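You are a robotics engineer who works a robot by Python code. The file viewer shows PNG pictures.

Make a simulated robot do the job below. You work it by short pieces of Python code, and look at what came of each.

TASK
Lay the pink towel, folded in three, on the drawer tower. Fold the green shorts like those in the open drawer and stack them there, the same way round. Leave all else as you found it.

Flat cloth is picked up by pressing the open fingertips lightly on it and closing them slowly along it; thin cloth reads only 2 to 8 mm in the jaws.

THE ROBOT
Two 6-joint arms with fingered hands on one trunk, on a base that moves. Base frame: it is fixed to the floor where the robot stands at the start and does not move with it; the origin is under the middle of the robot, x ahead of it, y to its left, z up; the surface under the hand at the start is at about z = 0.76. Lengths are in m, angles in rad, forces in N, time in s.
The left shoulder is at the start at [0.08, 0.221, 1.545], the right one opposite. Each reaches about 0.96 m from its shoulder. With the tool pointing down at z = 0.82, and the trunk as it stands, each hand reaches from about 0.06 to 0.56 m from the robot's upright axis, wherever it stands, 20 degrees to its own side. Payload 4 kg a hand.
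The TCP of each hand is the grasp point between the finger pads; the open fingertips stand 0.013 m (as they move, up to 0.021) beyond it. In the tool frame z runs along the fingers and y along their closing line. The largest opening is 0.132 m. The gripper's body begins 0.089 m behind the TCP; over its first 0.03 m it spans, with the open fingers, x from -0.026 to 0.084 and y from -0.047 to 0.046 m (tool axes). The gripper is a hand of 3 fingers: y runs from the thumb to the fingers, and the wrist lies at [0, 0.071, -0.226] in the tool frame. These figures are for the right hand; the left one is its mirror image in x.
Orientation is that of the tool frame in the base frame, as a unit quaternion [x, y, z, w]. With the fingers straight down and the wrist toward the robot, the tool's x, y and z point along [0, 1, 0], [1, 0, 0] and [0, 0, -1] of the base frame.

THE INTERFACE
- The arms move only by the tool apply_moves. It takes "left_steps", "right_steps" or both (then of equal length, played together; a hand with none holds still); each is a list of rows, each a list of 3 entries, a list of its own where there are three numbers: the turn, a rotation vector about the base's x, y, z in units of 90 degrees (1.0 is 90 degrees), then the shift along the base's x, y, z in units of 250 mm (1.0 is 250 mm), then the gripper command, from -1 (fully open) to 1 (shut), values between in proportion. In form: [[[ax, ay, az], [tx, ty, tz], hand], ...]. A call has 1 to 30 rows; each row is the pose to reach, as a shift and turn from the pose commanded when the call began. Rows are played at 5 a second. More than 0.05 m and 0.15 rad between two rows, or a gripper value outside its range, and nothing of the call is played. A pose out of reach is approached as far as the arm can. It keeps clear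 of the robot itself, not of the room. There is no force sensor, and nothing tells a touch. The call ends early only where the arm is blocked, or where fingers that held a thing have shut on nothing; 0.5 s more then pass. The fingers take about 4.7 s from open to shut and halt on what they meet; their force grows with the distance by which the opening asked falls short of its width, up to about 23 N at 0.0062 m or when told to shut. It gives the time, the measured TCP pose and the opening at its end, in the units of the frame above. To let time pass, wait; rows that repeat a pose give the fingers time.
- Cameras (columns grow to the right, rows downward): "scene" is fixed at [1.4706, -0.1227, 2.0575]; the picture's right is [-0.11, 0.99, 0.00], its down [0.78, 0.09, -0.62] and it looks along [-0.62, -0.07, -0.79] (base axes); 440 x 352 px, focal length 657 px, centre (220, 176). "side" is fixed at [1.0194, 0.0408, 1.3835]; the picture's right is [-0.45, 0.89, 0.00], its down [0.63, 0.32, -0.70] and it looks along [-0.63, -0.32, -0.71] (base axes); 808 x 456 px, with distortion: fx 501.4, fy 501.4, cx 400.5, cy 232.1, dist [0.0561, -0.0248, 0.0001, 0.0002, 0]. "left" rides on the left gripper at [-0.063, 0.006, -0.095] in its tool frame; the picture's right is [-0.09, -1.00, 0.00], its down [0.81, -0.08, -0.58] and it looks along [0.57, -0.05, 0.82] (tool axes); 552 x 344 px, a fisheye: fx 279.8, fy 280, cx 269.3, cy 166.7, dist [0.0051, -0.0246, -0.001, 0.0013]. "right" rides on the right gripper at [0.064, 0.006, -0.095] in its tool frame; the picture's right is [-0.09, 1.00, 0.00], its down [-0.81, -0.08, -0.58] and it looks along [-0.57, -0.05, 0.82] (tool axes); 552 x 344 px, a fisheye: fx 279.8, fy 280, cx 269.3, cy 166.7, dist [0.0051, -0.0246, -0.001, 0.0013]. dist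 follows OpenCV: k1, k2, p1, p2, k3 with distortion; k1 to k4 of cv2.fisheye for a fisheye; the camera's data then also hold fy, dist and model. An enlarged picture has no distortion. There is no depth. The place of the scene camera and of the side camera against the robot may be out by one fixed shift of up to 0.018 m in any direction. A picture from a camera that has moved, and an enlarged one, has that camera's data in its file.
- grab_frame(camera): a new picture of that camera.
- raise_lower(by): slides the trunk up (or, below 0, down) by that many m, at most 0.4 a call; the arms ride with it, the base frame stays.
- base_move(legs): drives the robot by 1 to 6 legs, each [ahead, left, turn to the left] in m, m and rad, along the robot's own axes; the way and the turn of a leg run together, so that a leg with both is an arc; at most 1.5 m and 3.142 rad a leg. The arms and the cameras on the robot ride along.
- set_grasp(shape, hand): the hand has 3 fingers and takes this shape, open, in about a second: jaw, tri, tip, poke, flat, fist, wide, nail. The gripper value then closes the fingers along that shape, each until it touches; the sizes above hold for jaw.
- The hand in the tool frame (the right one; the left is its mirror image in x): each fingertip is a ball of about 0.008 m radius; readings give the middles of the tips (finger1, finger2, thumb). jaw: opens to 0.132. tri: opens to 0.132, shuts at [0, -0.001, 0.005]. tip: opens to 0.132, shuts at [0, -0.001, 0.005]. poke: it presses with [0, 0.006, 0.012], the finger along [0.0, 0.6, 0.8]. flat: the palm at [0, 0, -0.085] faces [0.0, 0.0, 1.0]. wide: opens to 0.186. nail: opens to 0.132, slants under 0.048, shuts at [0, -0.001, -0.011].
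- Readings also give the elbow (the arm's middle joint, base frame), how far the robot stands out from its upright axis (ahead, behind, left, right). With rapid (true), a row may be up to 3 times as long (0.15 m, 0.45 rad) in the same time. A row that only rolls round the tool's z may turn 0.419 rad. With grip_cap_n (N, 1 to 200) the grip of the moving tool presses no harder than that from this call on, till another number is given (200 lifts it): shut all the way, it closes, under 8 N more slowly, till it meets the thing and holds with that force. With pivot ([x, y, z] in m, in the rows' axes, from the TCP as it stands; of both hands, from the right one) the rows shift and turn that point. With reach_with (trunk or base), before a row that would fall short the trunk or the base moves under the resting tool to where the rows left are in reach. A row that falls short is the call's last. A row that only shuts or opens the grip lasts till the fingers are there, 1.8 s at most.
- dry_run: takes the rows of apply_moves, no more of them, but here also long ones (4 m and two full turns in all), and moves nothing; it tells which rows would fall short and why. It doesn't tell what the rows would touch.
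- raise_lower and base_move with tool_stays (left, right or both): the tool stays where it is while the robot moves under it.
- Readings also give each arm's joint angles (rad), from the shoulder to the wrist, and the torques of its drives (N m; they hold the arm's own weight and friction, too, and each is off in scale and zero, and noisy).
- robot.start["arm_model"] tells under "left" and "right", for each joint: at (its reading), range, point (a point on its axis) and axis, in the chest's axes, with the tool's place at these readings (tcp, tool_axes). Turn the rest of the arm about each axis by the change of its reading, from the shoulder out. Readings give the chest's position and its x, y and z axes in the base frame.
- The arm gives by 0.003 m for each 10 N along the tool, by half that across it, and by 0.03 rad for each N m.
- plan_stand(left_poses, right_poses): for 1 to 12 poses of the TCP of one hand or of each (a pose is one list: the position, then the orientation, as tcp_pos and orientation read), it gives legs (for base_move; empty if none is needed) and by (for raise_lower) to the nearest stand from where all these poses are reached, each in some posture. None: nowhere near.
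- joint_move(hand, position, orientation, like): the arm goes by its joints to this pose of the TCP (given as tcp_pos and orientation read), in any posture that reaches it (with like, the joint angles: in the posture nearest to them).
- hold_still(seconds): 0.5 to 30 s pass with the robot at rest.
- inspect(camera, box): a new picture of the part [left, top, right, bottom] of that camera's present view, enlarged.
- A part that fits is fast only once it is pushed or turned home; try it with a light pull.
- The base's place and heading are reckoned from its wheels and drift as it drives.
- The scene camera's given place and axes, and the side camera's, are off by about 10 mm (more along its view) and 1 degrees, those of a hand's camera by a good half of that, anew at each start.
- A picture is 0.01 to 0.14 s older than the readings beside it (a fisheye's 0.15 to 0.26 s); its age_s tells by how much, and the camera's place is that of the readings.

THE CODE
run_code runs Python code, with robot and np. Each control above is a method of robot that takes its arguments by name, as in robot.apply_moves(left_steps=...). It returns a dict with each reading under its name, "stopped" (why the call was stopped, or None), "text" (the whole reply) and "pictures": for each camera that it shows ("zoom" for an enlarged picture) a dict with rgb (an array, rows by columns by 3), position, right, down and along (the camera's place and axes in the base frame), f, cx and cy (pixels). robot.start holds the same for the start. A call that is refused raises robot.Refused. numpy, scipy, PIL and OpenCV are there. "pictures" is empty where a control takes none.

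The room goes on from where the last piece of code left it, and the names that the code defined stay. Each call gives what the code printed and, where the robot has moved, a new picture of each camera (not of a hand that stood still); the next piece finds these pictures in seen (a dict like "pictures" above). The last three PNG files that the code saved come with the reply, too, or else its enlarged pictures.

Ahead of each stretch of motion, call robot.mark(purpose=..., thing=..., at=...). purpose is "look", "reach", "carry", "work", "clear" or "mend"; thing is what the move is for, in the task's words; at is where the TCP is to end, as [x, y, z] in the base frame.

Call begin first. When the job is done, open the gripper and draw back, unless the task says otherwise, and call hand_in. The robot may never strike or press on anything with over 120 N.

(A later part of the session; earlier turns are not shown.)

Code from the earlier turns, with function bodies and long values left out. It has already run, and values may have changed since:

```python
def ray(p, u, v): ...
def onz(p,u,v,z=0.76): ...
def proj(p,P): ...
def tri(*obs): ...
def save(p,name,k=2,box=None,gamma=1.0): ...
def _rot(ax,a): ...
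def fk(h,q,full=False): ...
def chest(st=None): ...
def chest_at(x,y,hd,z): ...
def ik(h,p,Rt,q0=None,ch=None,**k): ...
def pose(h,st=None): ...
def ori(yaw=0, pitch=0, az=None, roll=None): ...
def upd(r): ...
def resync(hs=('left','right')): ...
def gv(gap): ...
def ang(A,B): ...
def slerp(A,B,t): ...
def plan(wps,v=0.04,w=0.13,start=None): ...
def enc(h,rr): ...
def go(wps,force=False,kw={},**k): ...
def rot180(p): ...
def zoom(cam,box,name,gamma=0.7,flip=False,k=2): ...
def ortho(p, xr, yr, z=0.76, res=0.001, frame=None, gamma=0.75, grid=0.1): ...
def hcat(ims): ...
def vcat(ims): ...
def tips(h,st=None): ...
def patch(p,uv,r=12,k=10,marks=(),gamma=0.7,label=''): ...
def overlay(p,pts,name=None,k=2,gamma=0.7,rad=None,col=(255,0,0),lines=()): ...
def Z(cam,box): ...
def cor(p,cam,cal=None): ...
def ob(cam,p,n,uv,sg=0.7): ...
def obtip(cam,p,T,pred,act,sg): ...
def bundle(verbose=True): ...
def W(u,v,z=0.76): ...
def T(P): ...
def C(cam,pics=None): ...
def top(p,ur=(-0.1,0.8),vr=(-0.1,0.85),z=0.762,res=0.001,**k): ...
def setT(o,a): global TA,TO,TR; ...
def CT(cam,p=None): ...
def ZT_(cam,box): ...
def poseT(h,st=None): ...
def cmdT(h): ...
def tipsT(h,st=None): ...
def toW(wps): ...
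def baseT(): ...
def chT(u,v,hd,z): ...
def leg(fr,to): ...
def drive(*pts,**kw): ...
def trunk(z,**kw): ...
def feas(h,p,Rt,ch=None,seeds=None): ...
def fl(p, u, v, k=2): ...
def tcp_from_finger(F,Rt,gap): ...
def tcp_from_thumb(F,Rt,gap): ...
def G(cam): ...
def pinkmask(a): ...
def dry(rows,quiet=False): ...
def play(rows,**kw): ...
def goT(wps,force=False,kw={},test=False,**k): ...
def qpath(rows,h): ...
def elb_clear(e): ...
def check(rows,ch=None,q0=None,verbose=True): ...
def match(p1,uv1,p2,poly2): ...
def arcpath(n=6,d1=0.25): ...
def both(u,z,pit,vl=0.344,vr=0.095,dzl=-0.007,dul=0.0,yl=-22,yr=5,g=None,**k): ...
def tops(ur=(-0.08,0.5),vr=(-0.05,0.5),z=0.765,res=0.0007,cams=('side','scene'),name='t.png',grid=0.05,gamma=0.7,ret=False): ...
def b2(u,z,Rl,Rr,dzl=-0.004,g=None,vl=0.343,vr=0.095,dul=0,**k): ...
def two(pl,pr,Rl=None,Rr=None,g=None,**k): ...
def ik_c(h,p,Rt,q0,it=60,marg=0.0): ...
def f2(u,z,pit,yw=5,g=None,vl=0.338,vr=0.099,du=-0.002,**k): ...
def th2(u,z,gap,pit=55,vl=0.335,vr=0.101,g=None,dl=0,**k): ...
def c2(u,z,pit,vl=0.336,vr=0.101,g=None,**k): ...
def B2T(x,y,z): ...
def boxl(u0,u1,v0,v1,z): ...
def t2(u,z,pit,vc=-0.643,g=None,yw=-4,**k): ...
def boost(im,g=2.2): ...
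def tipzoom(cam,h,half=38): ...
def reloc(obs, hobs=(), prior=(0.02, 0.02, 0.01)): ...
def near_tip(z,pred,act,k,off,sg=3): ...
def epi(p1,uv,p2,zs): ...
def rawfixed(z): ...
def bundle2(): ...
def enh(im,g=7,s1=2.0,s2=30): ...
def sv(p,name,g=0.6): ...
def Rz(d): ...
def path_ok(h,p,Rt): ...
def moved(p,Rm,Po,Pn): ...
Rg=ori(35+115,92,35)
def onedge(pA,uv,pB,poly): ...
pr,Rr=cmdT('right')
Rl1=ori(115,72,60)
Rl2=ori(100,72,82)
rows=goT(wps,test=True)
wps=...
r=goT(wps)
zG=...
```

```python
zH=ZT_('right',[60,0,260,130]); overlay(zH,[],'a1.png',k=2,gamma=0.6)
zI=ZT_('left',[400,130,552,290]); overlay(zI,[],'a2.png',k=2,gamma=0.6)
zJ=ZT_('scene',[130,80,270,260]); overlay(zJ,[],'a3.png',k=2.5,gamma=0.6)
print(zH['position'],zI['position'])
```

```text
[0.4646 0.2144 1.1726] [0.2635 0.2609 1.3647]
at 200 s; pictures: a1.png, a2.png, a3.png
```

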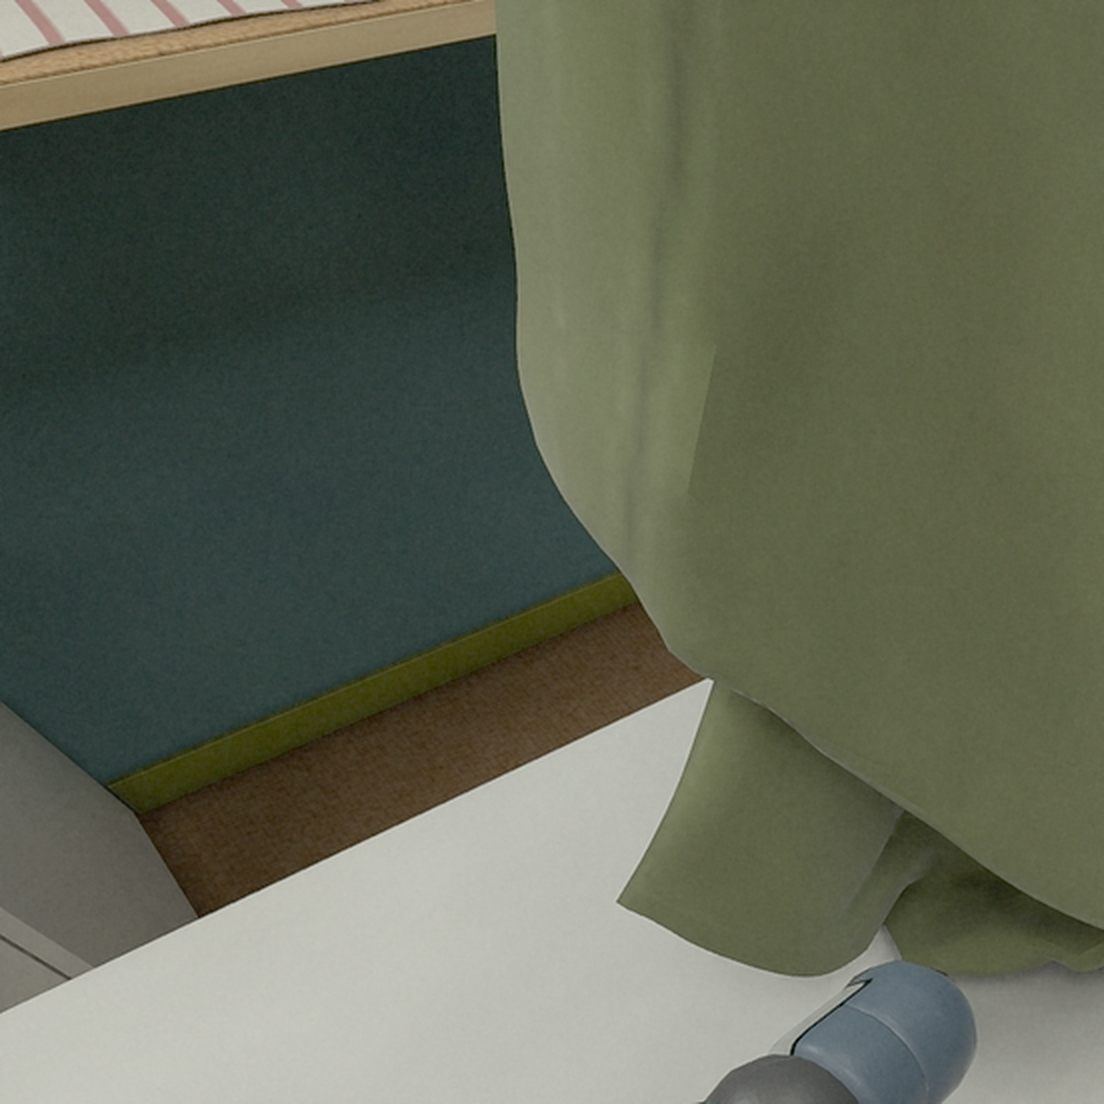

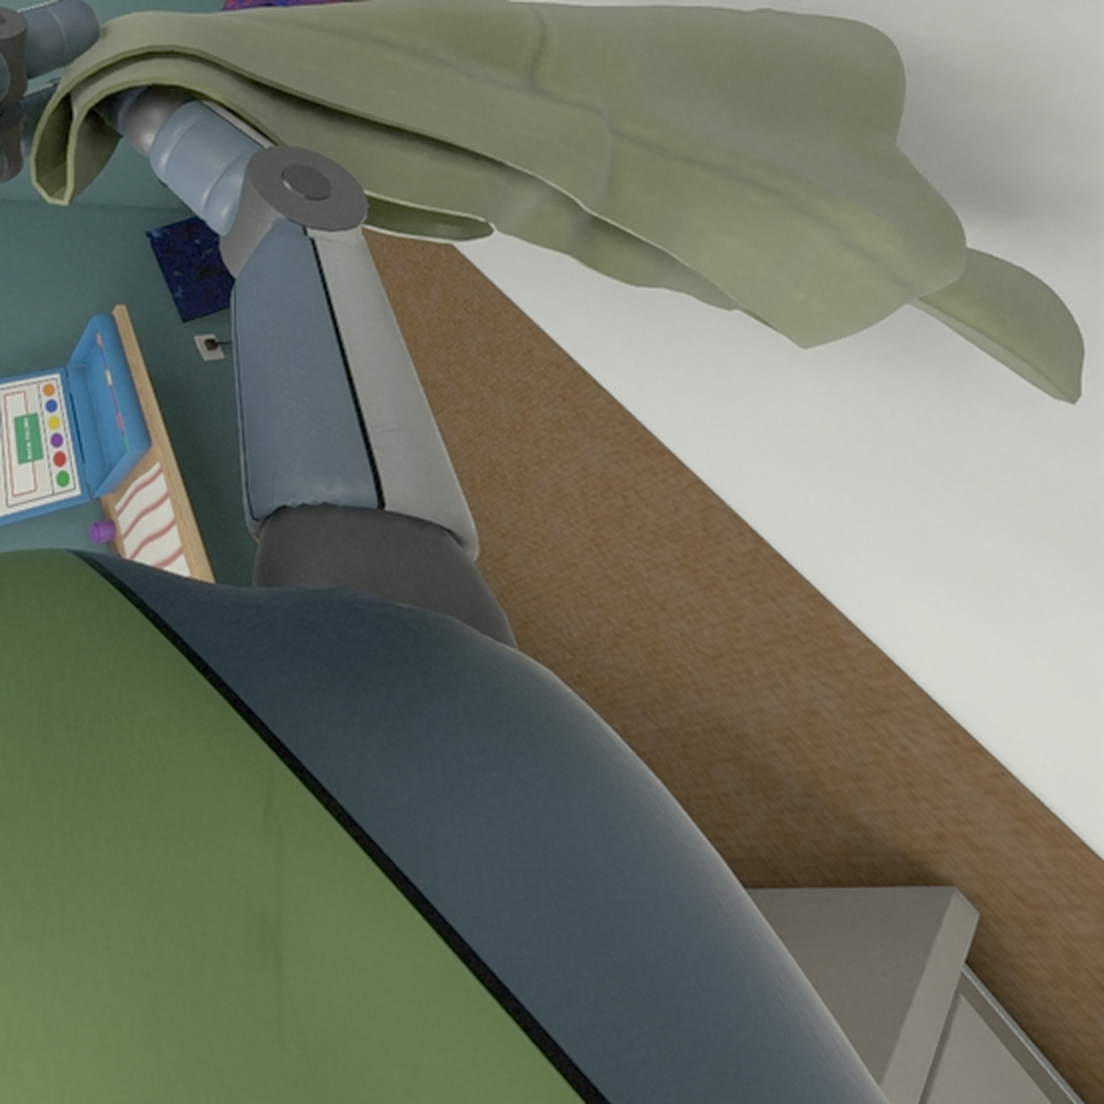

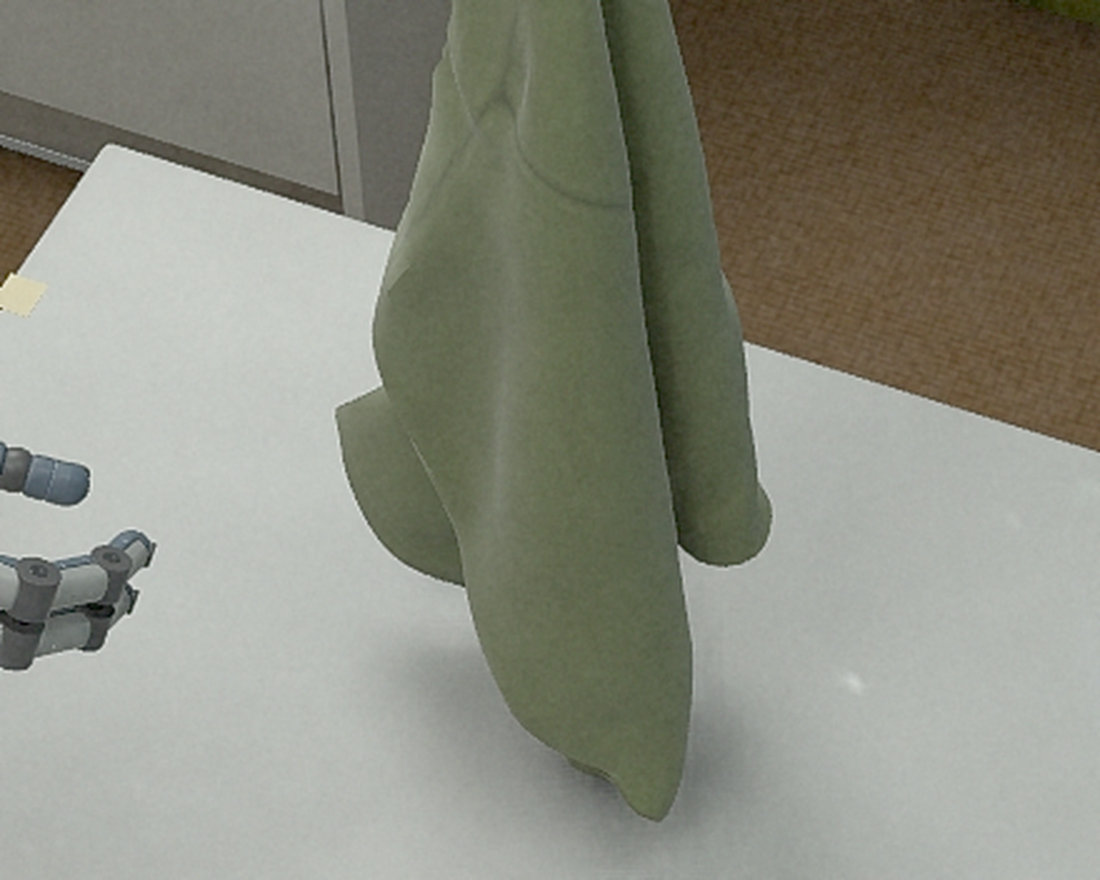

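```python
S1,r=tri((zI,915/2,298/2),(zH,625/2,570/2)); print(S1,r)
edgeH=[(497,0),(500,150),(517,280),(519,380),(537,445),(570,505),(625,570),(668,650),(710,680)]
for uv in [(805,347),(735,298),(660,245),(590,212),(860,332),(960,280)]:
    print(uv,onedge(zI,uv,zH,edgeH))
seamH=[(690,0),(675,180),(655,300),(635,430),(630,530)]
for uv in [(880,275),(780,225),(680,165),(610,120)]: print('seam',onedge(zI,uv,zH,seamH))
print(tri((zI,1075/2,402/2),(zH,618/2,902/2),(zJ,337/2.5,408/2.5)))
```

```text
[0.2178 0.2828 0.9912] [0.0014, 0.0014]
(805, 347) (array([0.1825, 0.2845, 1.0046]), 0.0009)
(735, 298) (array([0.197 , 0.2986, 1.0662]), 0.0001)
(660, 245) (array([0.2014, 0.3127, 1.0881]), 0.0059)
(590, 212) (array([0.1951, 0.3248, 1.0878]), 0.0155)
(860, 332) (array([0.2007, 0.2801, 1.0154]), 0.0007)
(960, 280) (array([0.236 , 0.2768, 1.0551]), 0.0001)
seam (array([0.2205, 0.2899, 1.0055]), 0.0)
seam (array([0.2248, 0.3102, 1.0496]), 0.0002)
seam (array([0.2318, 0.3304, 1.0935]), 0.0011)
seam (array([0.231 , 0.3434, 1.0953]), 0.013)
(array([0.1951, 0.2407, 0.8628]), [0.001, 0.0027, 0.0021])
at 200 s; pictures: none, as the robot has not moved
```

```python
W1=np.array([0.1825,0.2845,1.0046])
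e1=S1-W1; e1/=np.linalg.norm(e1); e2=np.array([0.2248,0.3102,1.0496])-S1; e2-=e1*(e1@e2); e2/=np.linalg.norm(e2); n=np.cross(e1,e2); print(e1,e2,n)
pl,Rl=cmdT('left')
for th in (30,45,60,75):
    for pos in [(0.21,0.36,1.325),(0.28,0.40,1.325),(0.2,0.42,1.31)]:
        print('L',th,pos,path_ok('left',pos,Rz(th)@Rl))
for pos in [(0.26,0.28,1.03),(0.33,0.32,1.03)]:
  for az in (70,85,100):
    for pit in (80,100):
      for dl in (-90,-60):
        print('R',pos,az,pit,dl,path_ok('right',pos,ori(az+dl,pit,az)))
```

```text
[ 0.9341 -0.0461 -0.3541] [0.3393 0.4241 0.8397] [ 0.1115 -0.9044  0.4118]
L 30 (0.21, 0.36, 1.325) (np.int64(0), np.float64(0.19), np.float64(0.211), array([-0.4 ,  0.13,  0.  ,  2.3 , -0.34, -1.82,  0.78]))
L 30 (0.28, 0.4, 1.325) (np.int64(0), np.float64(0.21), np.float64(0.216), array([-0.53,  0.27,  0.  ,  2.09, -0.4 , -1.79,  0.88]))
L 30 (0.2, 0.42, 1.31) (np.int64(0), np.float64(0.29), np.float64(0.217), array([-0.32,  0.22,  0.  ,  2.11, -0.28, -1.72,  0.75]))
L 45 (0.21, 0.36, 1.325) (np.int64(0), np.float64(0.12), np.float64(0.211), array([-0.49,  0.22,  0.  ,  2.17, -0.53, -1.89,  1.02]))
L 45 (0.28, 0.4, 1.325) (np.int64(0), np.float64(0.15), np.float64(0.215), array([-0.59,  0.37,  0.  ,  1.93, -0.57, -1.86,  1.12]))
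L 45 (0.2, 0.42, 1.31) (np.int64(0), np.float64(0.23), np.float64(0.215), array([-0.41,  0.31,  0.  ,  1.98, -0.47, -1.77,  1.01]))
L 60 (0.21, 0.36, 1.325) (np.int64(0), np.float64(0.04), np.float64(0.211), array([-0.54,  0.33,  0.  ,  2.  , -0.67, -1.96,  1.24]))
L 60 (0.28, 0.4, 1.325) (np.int64(0), np.float64(0.08), np.float64(0.214), array([-0.62,  0.48,  0.  ,  1.75, -0.68, -1.92,  1.36]))
L 60 (0.2, 0.42, 1.31) (np.int64(0), np.float64(0.16), np.float64(0.214), array([-0.46,  0.41,  0.  ,  1.81, -0.61, -1.84,  1.25]))
L 75 (0.21, 0.36, 1.325) (np.int64(1), np.float64(0.0), np.float64(0.211), array([-0.54,  0.43,  0.  ,  1.81, -0.76, -2.01,  1.47]))
L 75 (0.28, 0.4, 1.325) (np.int64(0), np.float64(0.02), np.float64(0.213), array([-0.62,  0.61,  0.  ,  1.53, -0.74, -1.99,  1.6 ]))
L 75 (0.2, 0.42, 1.31) (np.int64(0), np.float64(0.09), np.float64(0.214), array([-0.47,  0.54,  0.  ,  1.61, -0.7 , -1.92,  1.49]))
R (0.26, 0.28, 1.03) 70 80 -90 (np.int64(3), np.float64(0.0), np.float64(0.122), array([-1.01,  0.02,  0.  ,  1.44, -1.21, -0.63,  3.  ]))
R (0.26, 0.28, 1.03) 70 80 -60 (np.int64(0), np.float64(0.37), np.float64(0.125), array([-1.05,  0.09,  0.  ,  1.27, -1.1 , -0.75,  2.63]))
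R (0.26, 0.28, 1.03) 70 100 -90 (np.int64(5), np.float64(0.0), np.float64(0.119), array([-0.64, -0.08,  0.  ,  1.24,  2.86, -0.45, -1.45]))
R (0.26, 0.28, 1.03) 70 100 -60 (np.int64(1), np.float64(0.0), np.float64(0.122), array([-1.08,  0.17,  0.  ,  0.97, -1.67, -0.83,  3.  ]))
R (0.26, 0.28, 1.03) 85 80 -90 (np.int64(0), np.float64(0.9), np.float64(0.124), array([-0.96, -0.04,  0.  ,  1.32,  1.2 ,  0.39,  0.57]))
R (0.26, 0.28, 1.03) 85 80 -60 (np.int64(0), np.float64(0.73), np.float64(0.126), array([-0.96, -0.04,  0.  ,  1.43, -0.87, -0.47,  2.27]))
R (0.26, 0.28, 1.03) 85 100 -90 (np.int64(3), np.float64(0.0), np.float64(0.121), array([-0.69, -0.05,  0.  ,  1.14,  2.86, -0.57, -1.45]))
R (0.26, 0.28, 1.03) 85 100 -60 (np.int64(1), np.float64(0.0), np.float64(0.123), array([-1.  ,  0.02,  0.  ,  1.17, -1.8 , -0.51,  3.  ]))
R (0.26, 0.28, 1.03) 100 80 -90 (np.int64(0), np.float64(0.06), np.float64(0.127), array([-0.8 , -0.12,  0.  ,  1.4 ,  2.8 , -0.17, -1.13]))
R (0.26, 0.28, 1.03) 100 80 -60 (np.int64(0), np.float64(1.02), np.float64(0.128), array([-0.82, -0.13,  0.  ,  1.52,  0.04, -0.28,  1.23]))
R (0.26, 0.28, 1.03) 100 100 -90 (np.int64(1), np.float64(0.0), np.float64(0.124), array([-0.74, -0.02,  0.  ,  1.05,  2.86, -0.68, -1.45]))
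R (0.26, 0.28, 1.03) 100 100 -60 (np.int64(1), np.float64(0.0), np.float64(0.124), array([-0.76, -0.09,  0.  ,  1.25,  2.86, -0.21, -1.82]))
R (0.33, 0.32, 1.03) 70 80 -90 (np.int64(0), np.float64(1.0), np.float64(0.121), array([-0.87, -0.  ,  0.  ,  1.28,  1.33,  0.54,  0.47]))
R (0.33, 0.32, 1.03) 70 80 -60 (np.int64(0), np.float64(0.54), np.float64(0.124), array([-0.86, -0.01,  0.  ,  1.39, -1.  , -0.59,  2.46]))
R (0.33, 0.32, 1.03) 70 100 -90 (np.int64(4), np.float64(0.0), np.float64(0.119), array([-0.51, -0.08,  0.  ,  1.2 ,  2.86, -0.52, -1.45]))
R (0.33, 0.32, 1.03) 70 100 -60 (np.int64(1), np.float64(0.0), np.float64(0.121), array([-0.89,  0.06,  0.  ,  1.1 , -1.75, -0.66,  3.  ]))
R (0.33, 0.32, 1.03) 85 80 -90 (np.int64(1), np.float64(0.0), np.float64(0.123), array([-0.64, -0.14,  0.  ,  1.45,  2.86, -0.11, -1.17]))
R (0.33, 0.32, 1.03) 85 80 -60 (np.int64(0), np.float64(1.04), np.float64(0.126), array([-0.74, -0.11,  0.  ,  1.5 , -0.49, -0.33,  1.82]))
R (0.33, 0.32, 1.03) 85 100 -90 (np.int64(2), np.float64(0.0), np.float64(0.121), array([-0.56, -0.05,  0.  ,  1.11,  2.86, -0.64, -1.45]))
R (0.33, 0.32, 1.03) 85 100 -60 (np.int64(0), np.float64(1.1), np.float64(0.122), array([-0.77, -0.04,  0.  ,  1.18,  0.85,  0.36,  0.28]))
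R (0.33, 0.32, 1.03) 100 80 -90 (np.int64(0), np.float64(0.86), np.float64(0.128), array([-0.54, -0.16,  0.  ,  1.44,  2.  , -0.35, -0.39]))
R (0.33, 0.32, 1.03) 100 80 -60 (np.int64(0), np.float64(0.98), np.float64(0.13), array([-0.56, -0.17,  0.  ,  1.55,  0.69, -0.38,  0.49]))
R (0.33, 0.32, 1.03) 100 100 -90 (np.int64(0), np.float64(0.19), np.float64(0.126), array([-0.54, -0.04,  0.  ,  1.05,  2.67, -0.76, -1.28]))
R (0.33, 0.32, 1.03) 100 100 -60 (np.int64(0), np.float64(0.35), np.float64(0.125), array([-0.58, -0.11,  0.  ,  1.24,  2.51, -0.3 , -1.52]))
at 200 s; pictures: none, as the robot has not moved
```

```python
Rr0=ori(92-62,65,92)
wps=[{'left':((0.20,0.44,1.325),Rz(65)@Rl,None),'right':((0.275,0.245,1.065),Rr0,None),'n':13}]
rows=plan(toW(wps)); ok,_=check(rows)
if ok and dry(rows):
    robot.mark(purpose='reach',thing='green shorts',at=W(0.275,0.245,1.065).tolist())
    play(rows); upd(robot.hold_still(seconds=1.5))
    zH=ZT_('right',[160,0,380,200]); overlay(zH,[],'a1.png',k=2,gamma=0.6)
    zI=ZT_('left',[430,150,552,280]); overlay(zI,[],'a2.png',k=2,gamma=0.6)
```

```text
left 13 rows; bad [] 0 maxjump 0.1 margin 0.14 elbow 0.215 q [-0.45  0.51  0.    1.69 -0.64 -1.87  1.32]
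right 13 rows; bad [] 0 maxjump 0.18 margin 0.44 elbow 0.125 q [-0.89 -0.17  0.    1.81 -0.11 -0.72  1.65]
DRY: every row is in reach
left [0.2004 0.4402 1.3263] err [0.0004 0.0002 0.0013] 0.008 gap 0.0 t 203.6 tips(tool) [[-0.0117, 0.005, 0.0068], [0.0121, 0.0065, 0.0059], [-0.0005, -0.0058, 0.005]]
right [0.2752 0.2447 1.0654] err [ 0.0002 -0.0003  0.0004] 0.007 gap 0.0399 t 203.6 tips(tool) [[0.0124, 0.0284, 0.0049], [-0.0116, 0.0282, 0.0055], [0.0001, -0.029, 0.0045]]
at 206 s; pictures: scene, right, left, side, a1.png, a2.png
```

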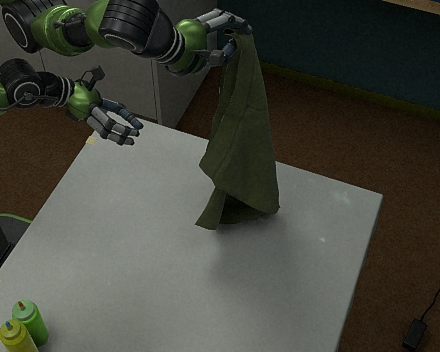

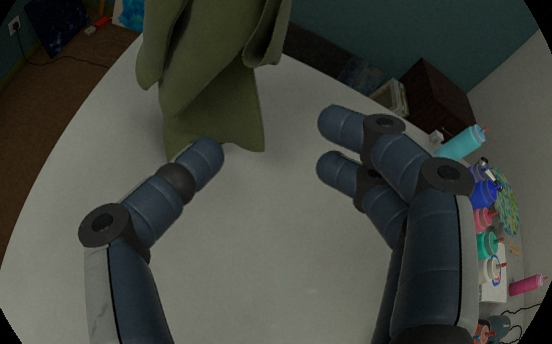

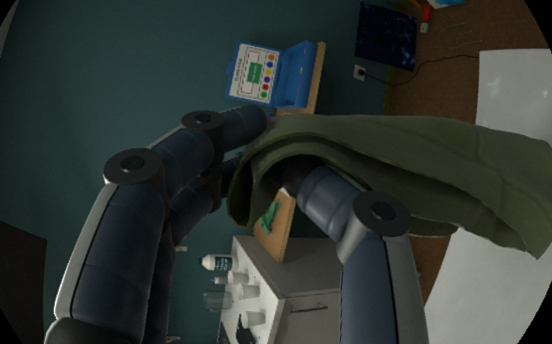

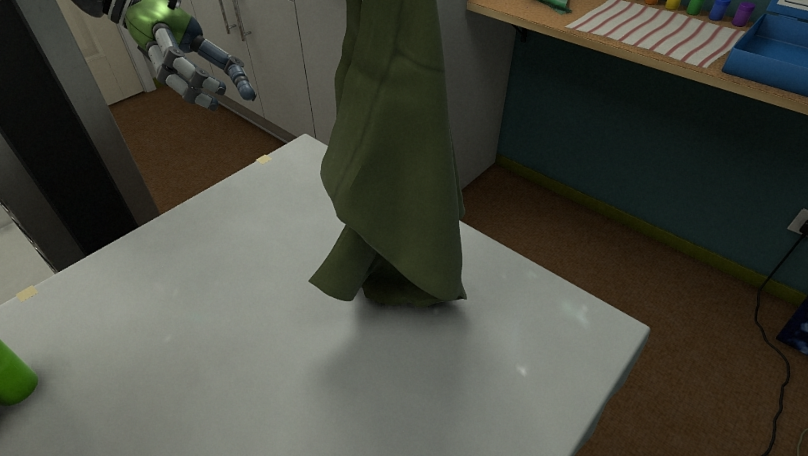

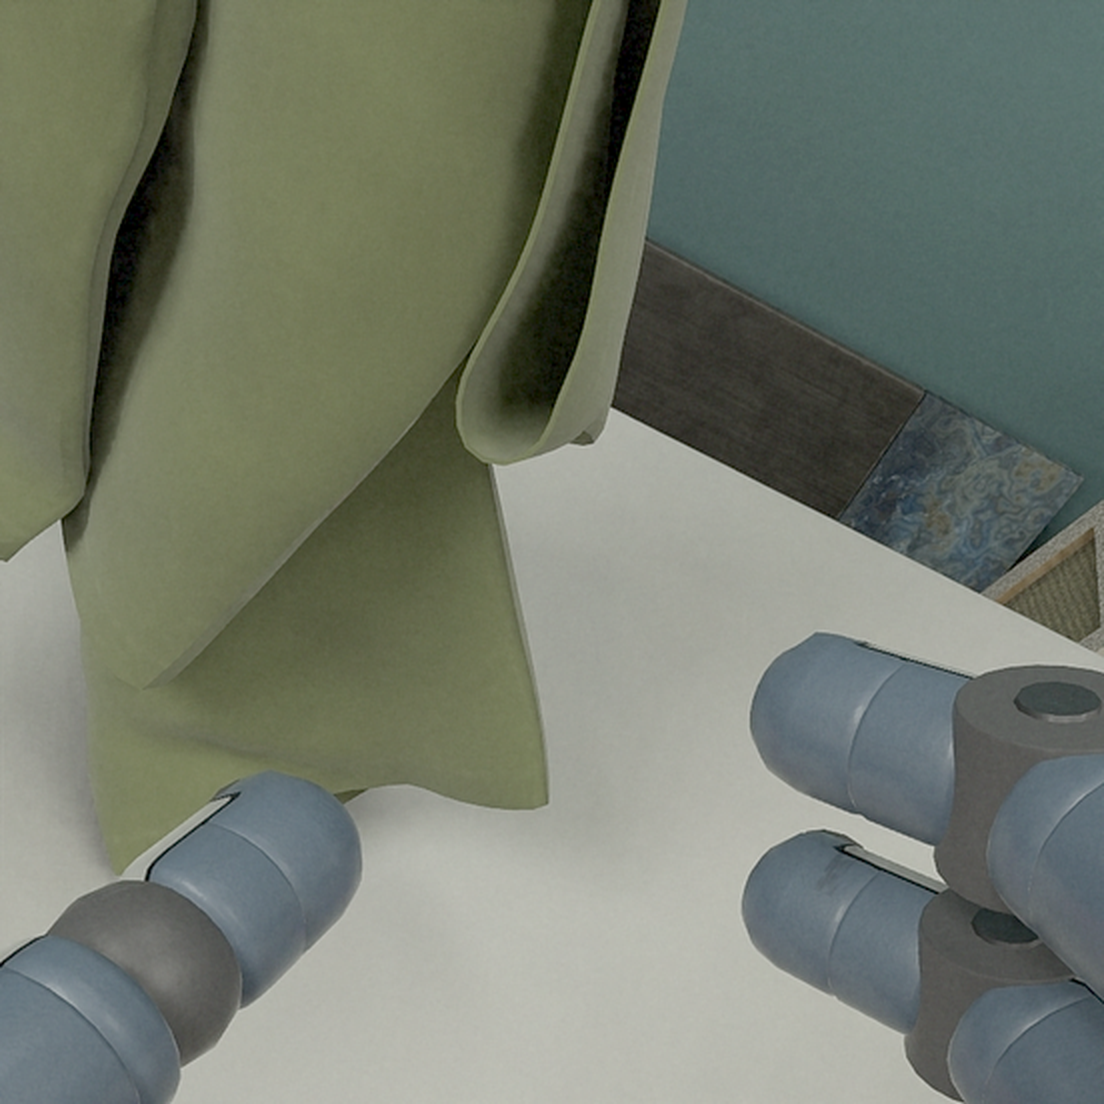

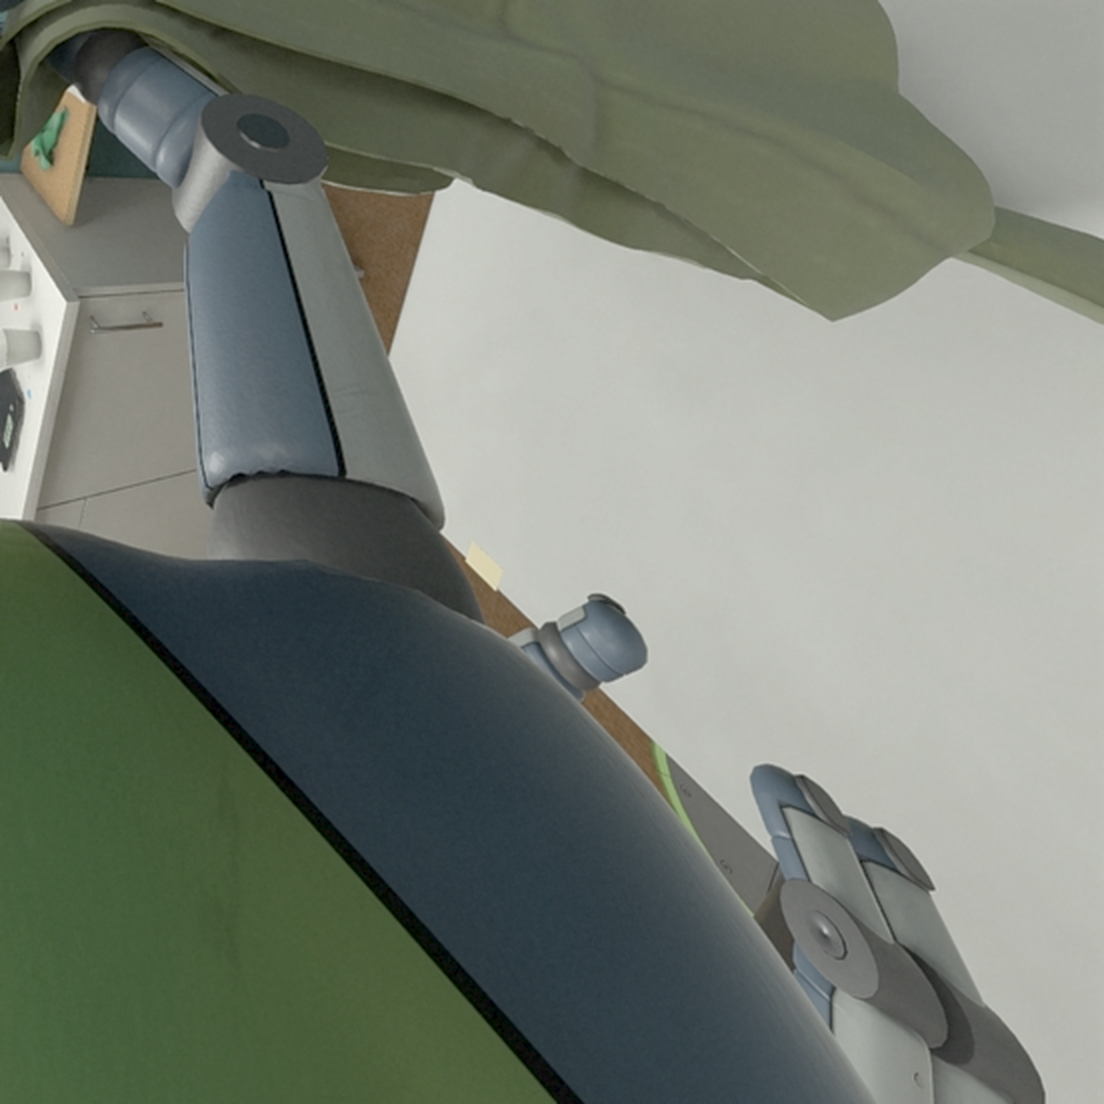

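```python
zS=ZT_('side',[270,110,410,240]); overlay(zS,[],'a2.png',k=2,gamma=0.6)
outer=[(640,100),(615,190),(595,290),(580,350),(555,410),(535,450),(500,463),(470,452)]
for uv in [(832,320),(760,272),(690,228)]: print(uv,onedge(zI,uv,zH,outer))
inner=[(590,0),(560,100),(535,220),(500,310),(465,365),(457,410)]
for uv in [(755,280),(640,252)]: print('in',uv,onedge(zI,uv,zH,inner))
print(tri((zI,955/2,257/2),(zH,597/2,438/2)))
Wc=onedge(zI,(832,320),zH,outer)[0]
print(proj(zS,Wc)*2, proj(zH,Wc)*2)
overlay(zS,[Wc],'a2.png',k=2,gamma=0.6);
print(proj(zI,tipsT('right'))*2)
```

```text
(832, 320) (array([0.2676, 0.3843, 1.0142]), 0.0)
(760, 272) (array([0.2591, 0.4   , 1.0629]), 0.0001)
(690, 228) (array([0.2509, 0.4064, 1.0624]), 0.0088)
in (755, 280) (array([0.2484, 0.3878, 1.0066]), 0.0)
in (640, 252) (array([0.2408, 0.3944, 1.0758]), 0.005)
(array([0.282 , 0.4164, 0.9869]), [0.0002, 0.0002])
[654.0965 435.0338] [559.0216 400.6221]
[[787.2885 800.4563]
 [871.8981 856.5781]
 [609.2887 628.1837]]
at 206 s; pictures: a2.png
```

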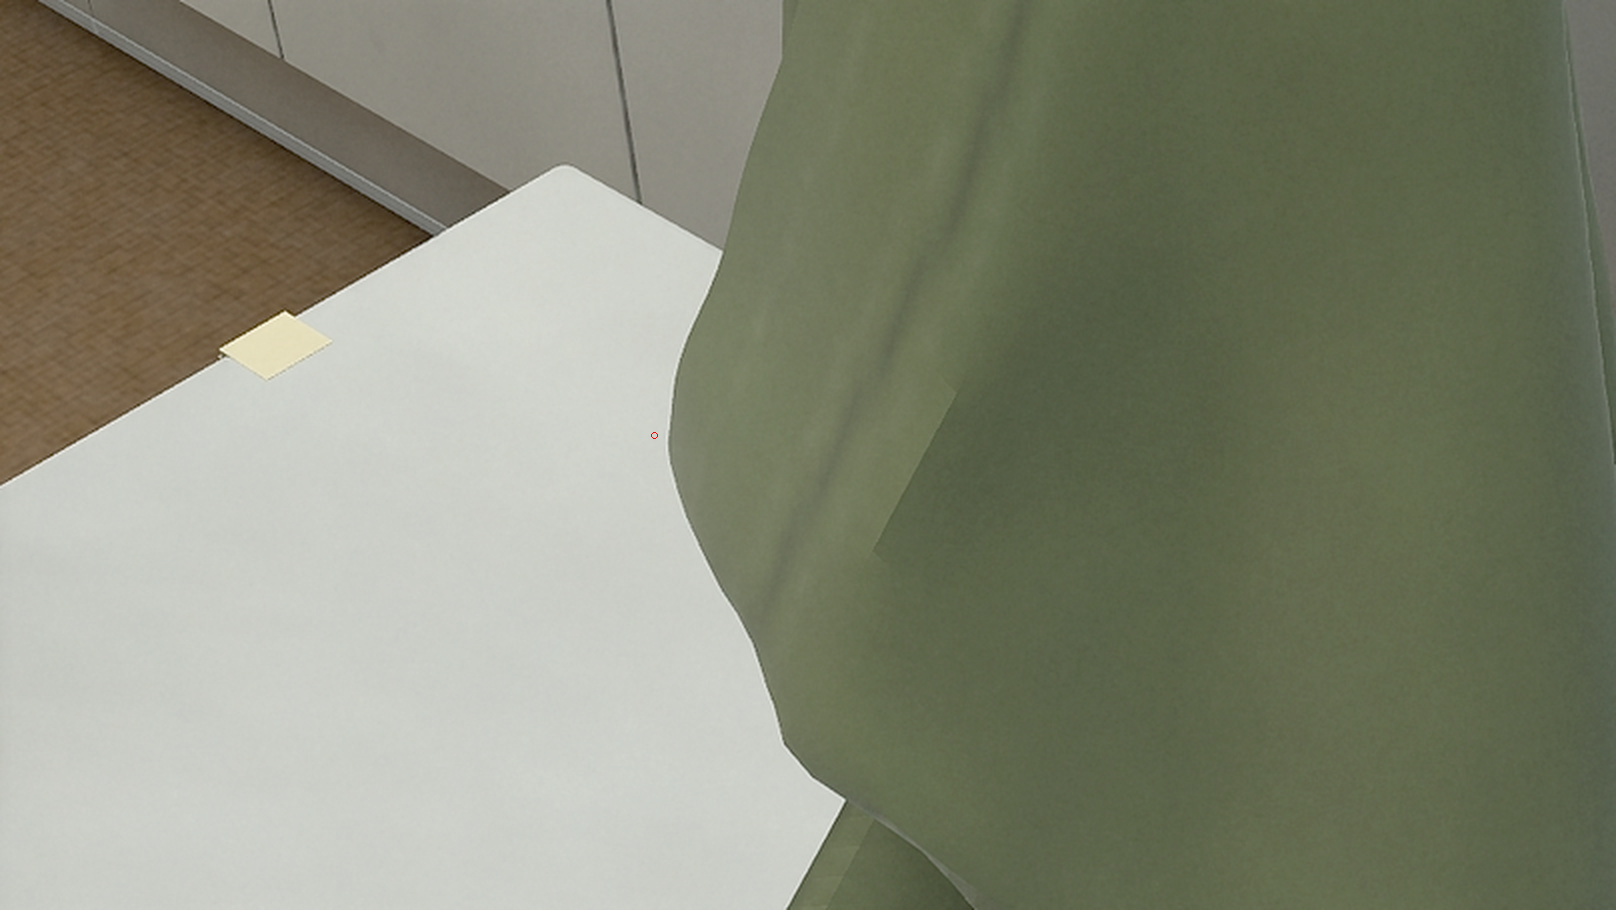

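```python
Rq=ori(78-62,64,78); print(Rq.round(2))
Q=np.array([0.263,0.403,1.013]); Ppre=Q-Rq[:,2]*0.045
wps=[{'right':(Ppre,Rq,gv(0.044)),'v':0.025}]
goT(wps+[{'right':(Q,None,None)}],test=True)
robot.mark(purpose='reach',thing='green shorts',at=W(*Q).tolist())
goT(wps)
zK=ZT_('right',[165,20,385,240]); overlay(zK,[Q],'a1.png',k=2,gamma=0.6)
zL=ZT_('left',[470,190,552,280]); overlay(zL,[Q],'a2.png',k=2,gamma=0.6);
```

```text
[[-0.38  0.91  0.19]
 [ 0.48  0.02  0.88]
 [ 0.79  0.42 -0.44]]
right 7 rows; bad [] 0 maxjump 0.11 margin 0.83 elbow 0.165 q [-0.72  0.24  0.    1.19 -0.24 -0.54  1.82]
DRY: every row is in reach
right 5 rows; bad [] 0 maxjump 0.11 margin 0.83 elbow 0.165 q [-0.79  0.17  0.    1.36 -0.3  -0.64  1.9 ]
right [0.2541 0.3632 1.0336] err [-0.0005 -0.0002  0.0009] 0.009 gap 0.0426 t 207.5 tips(tool) [[0.0124, 0.0284, 0.0049], [-0.0114, 0.029, 0.0053], [0.0002, -0.0307, 0.0035]]
at 209 s; pictures: scene, right, side, a1.png, a2.png
```

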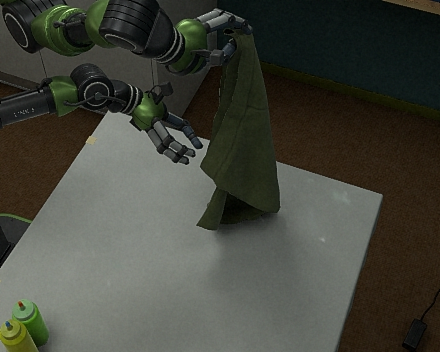

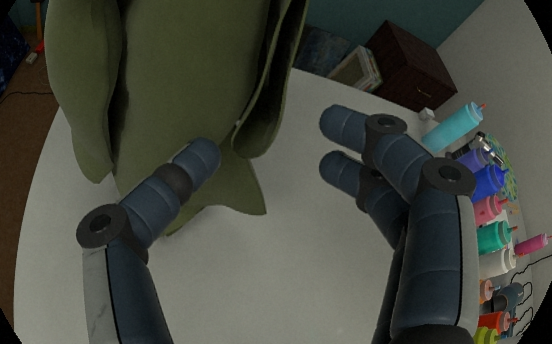

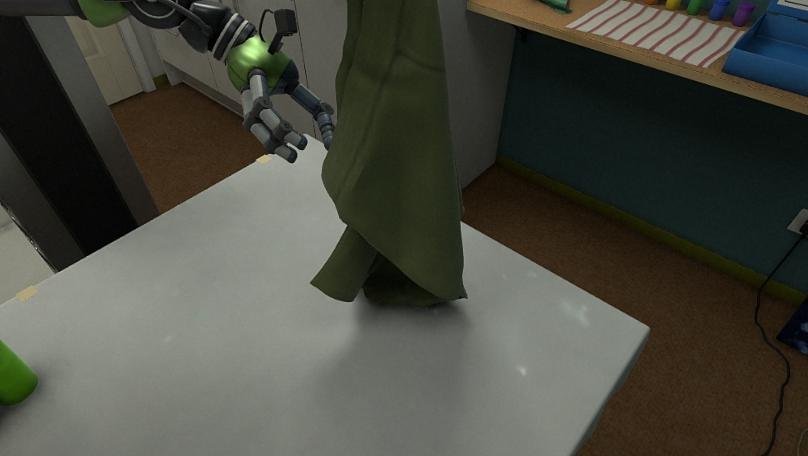

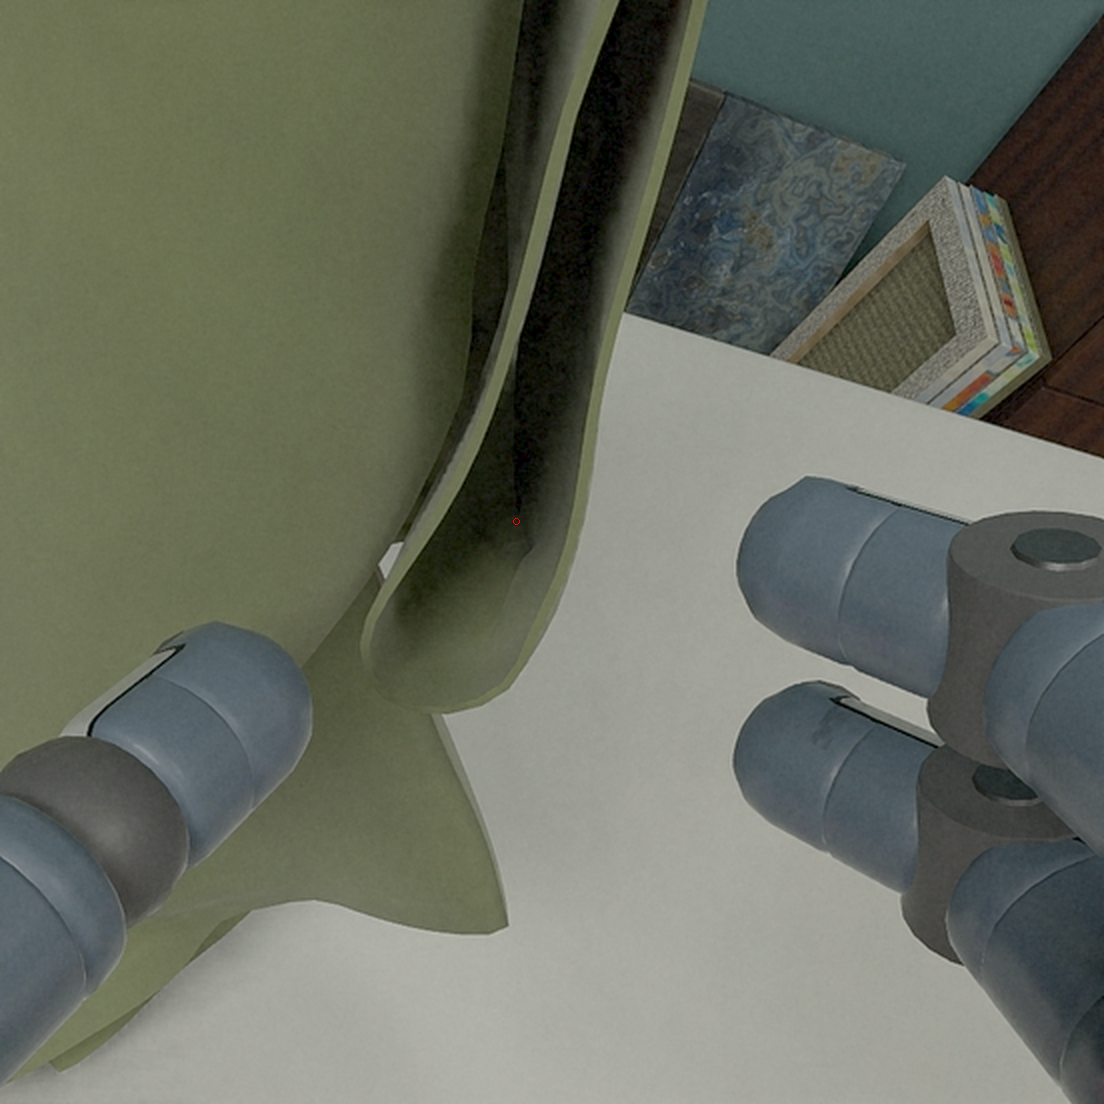

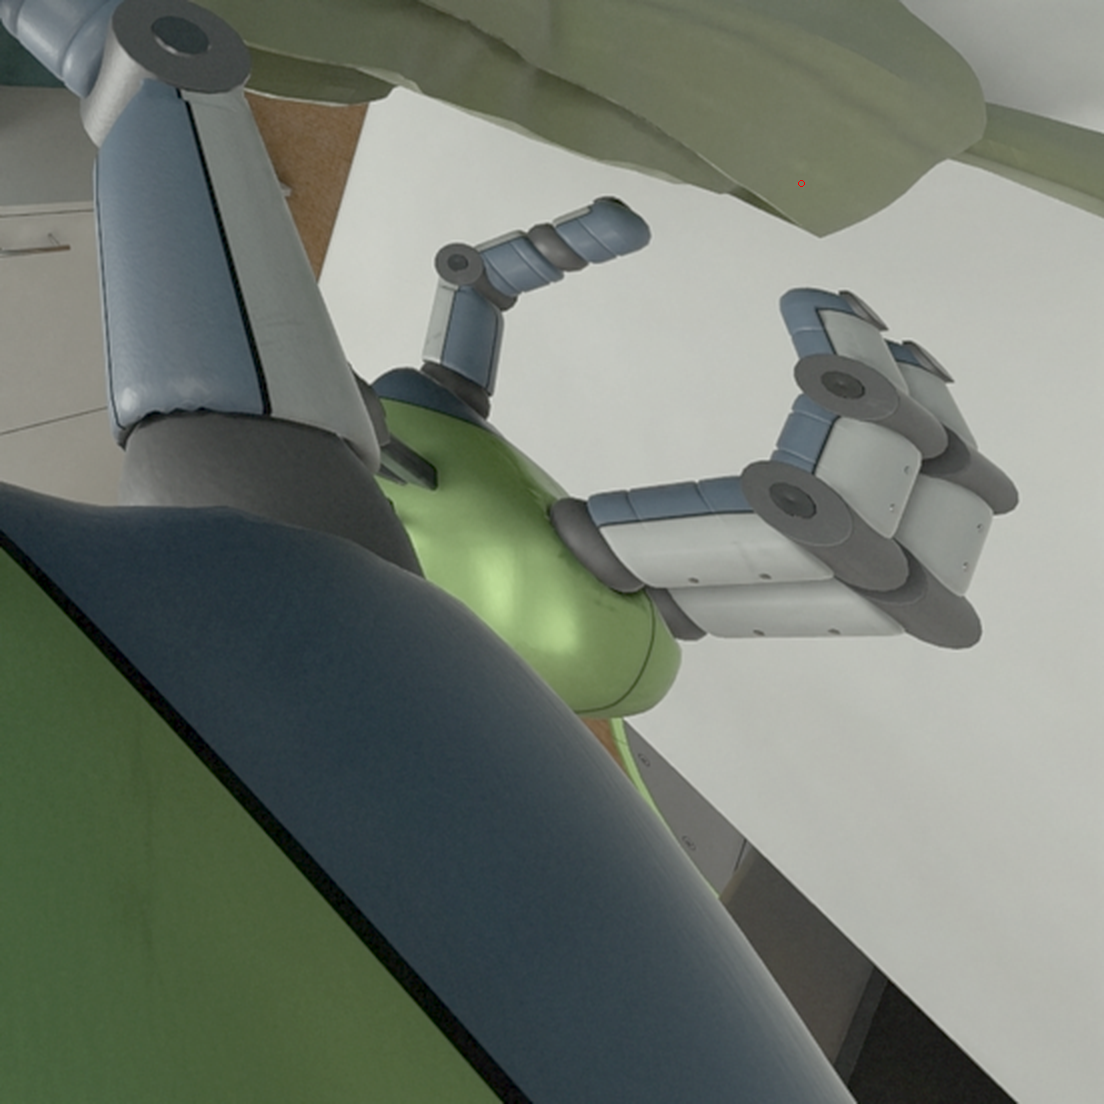

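```python
b,r=tri((zH,500/2,463/2),(zK,445/2,712/2)); print(b,r, Rq.T@(b-Q))
print(tri((zH,457/2,410/2),(zK,361/2,645/2)))
loc=Rq.T@(b-Q)
Q2=Q+Rq@np.array([np.clip(loc[0]+0.022,-0.006,0.006),0,np.clip(loc[2]+0.015,-0.008,0.008)]); print(Q2)
goT([{'right':(Q2,Rq,gv(0.044)),'v':0.016}])
zK2=ZT_('right',[165,20,385,240]); overlay(zK2,[Q2],'a1.png',k=2,gamma=0.6)
zL=ZT_('left',[470,190,552,280]); overlay(zL,[Q2],'a2.png',k=2,gamma=0.6);
```

```text
[0.2613 0.3855 0.9924] [0.001, 0.001] [-0.0241 -0.0105 -0.0067]
(array([0.2487, 0.3924, 0.9944]), [0.0011, 0.0011])
[0.2653 0.409  1.0078]
right 4 rows; bad [] 0 maxjump 0.05 margin 1.1 elbow 0.209 q [-0.7   0.25  0.    1.16 -0.22 -0.51  1.8 ]
right [0.2655 0.4089 1.0079] err [ 0.0002 -0.0001  0.0001] 0.01 gap 0.0426 t 210.3 tips(tool) [[0.0124, 0.0284, 0.0049], [-0.0119, 0.0303, 0.0046], [0.0002, -0.0307, 0.0035]]
at 212 s; pictures: scene, right, side, a1.png, a2.png
```

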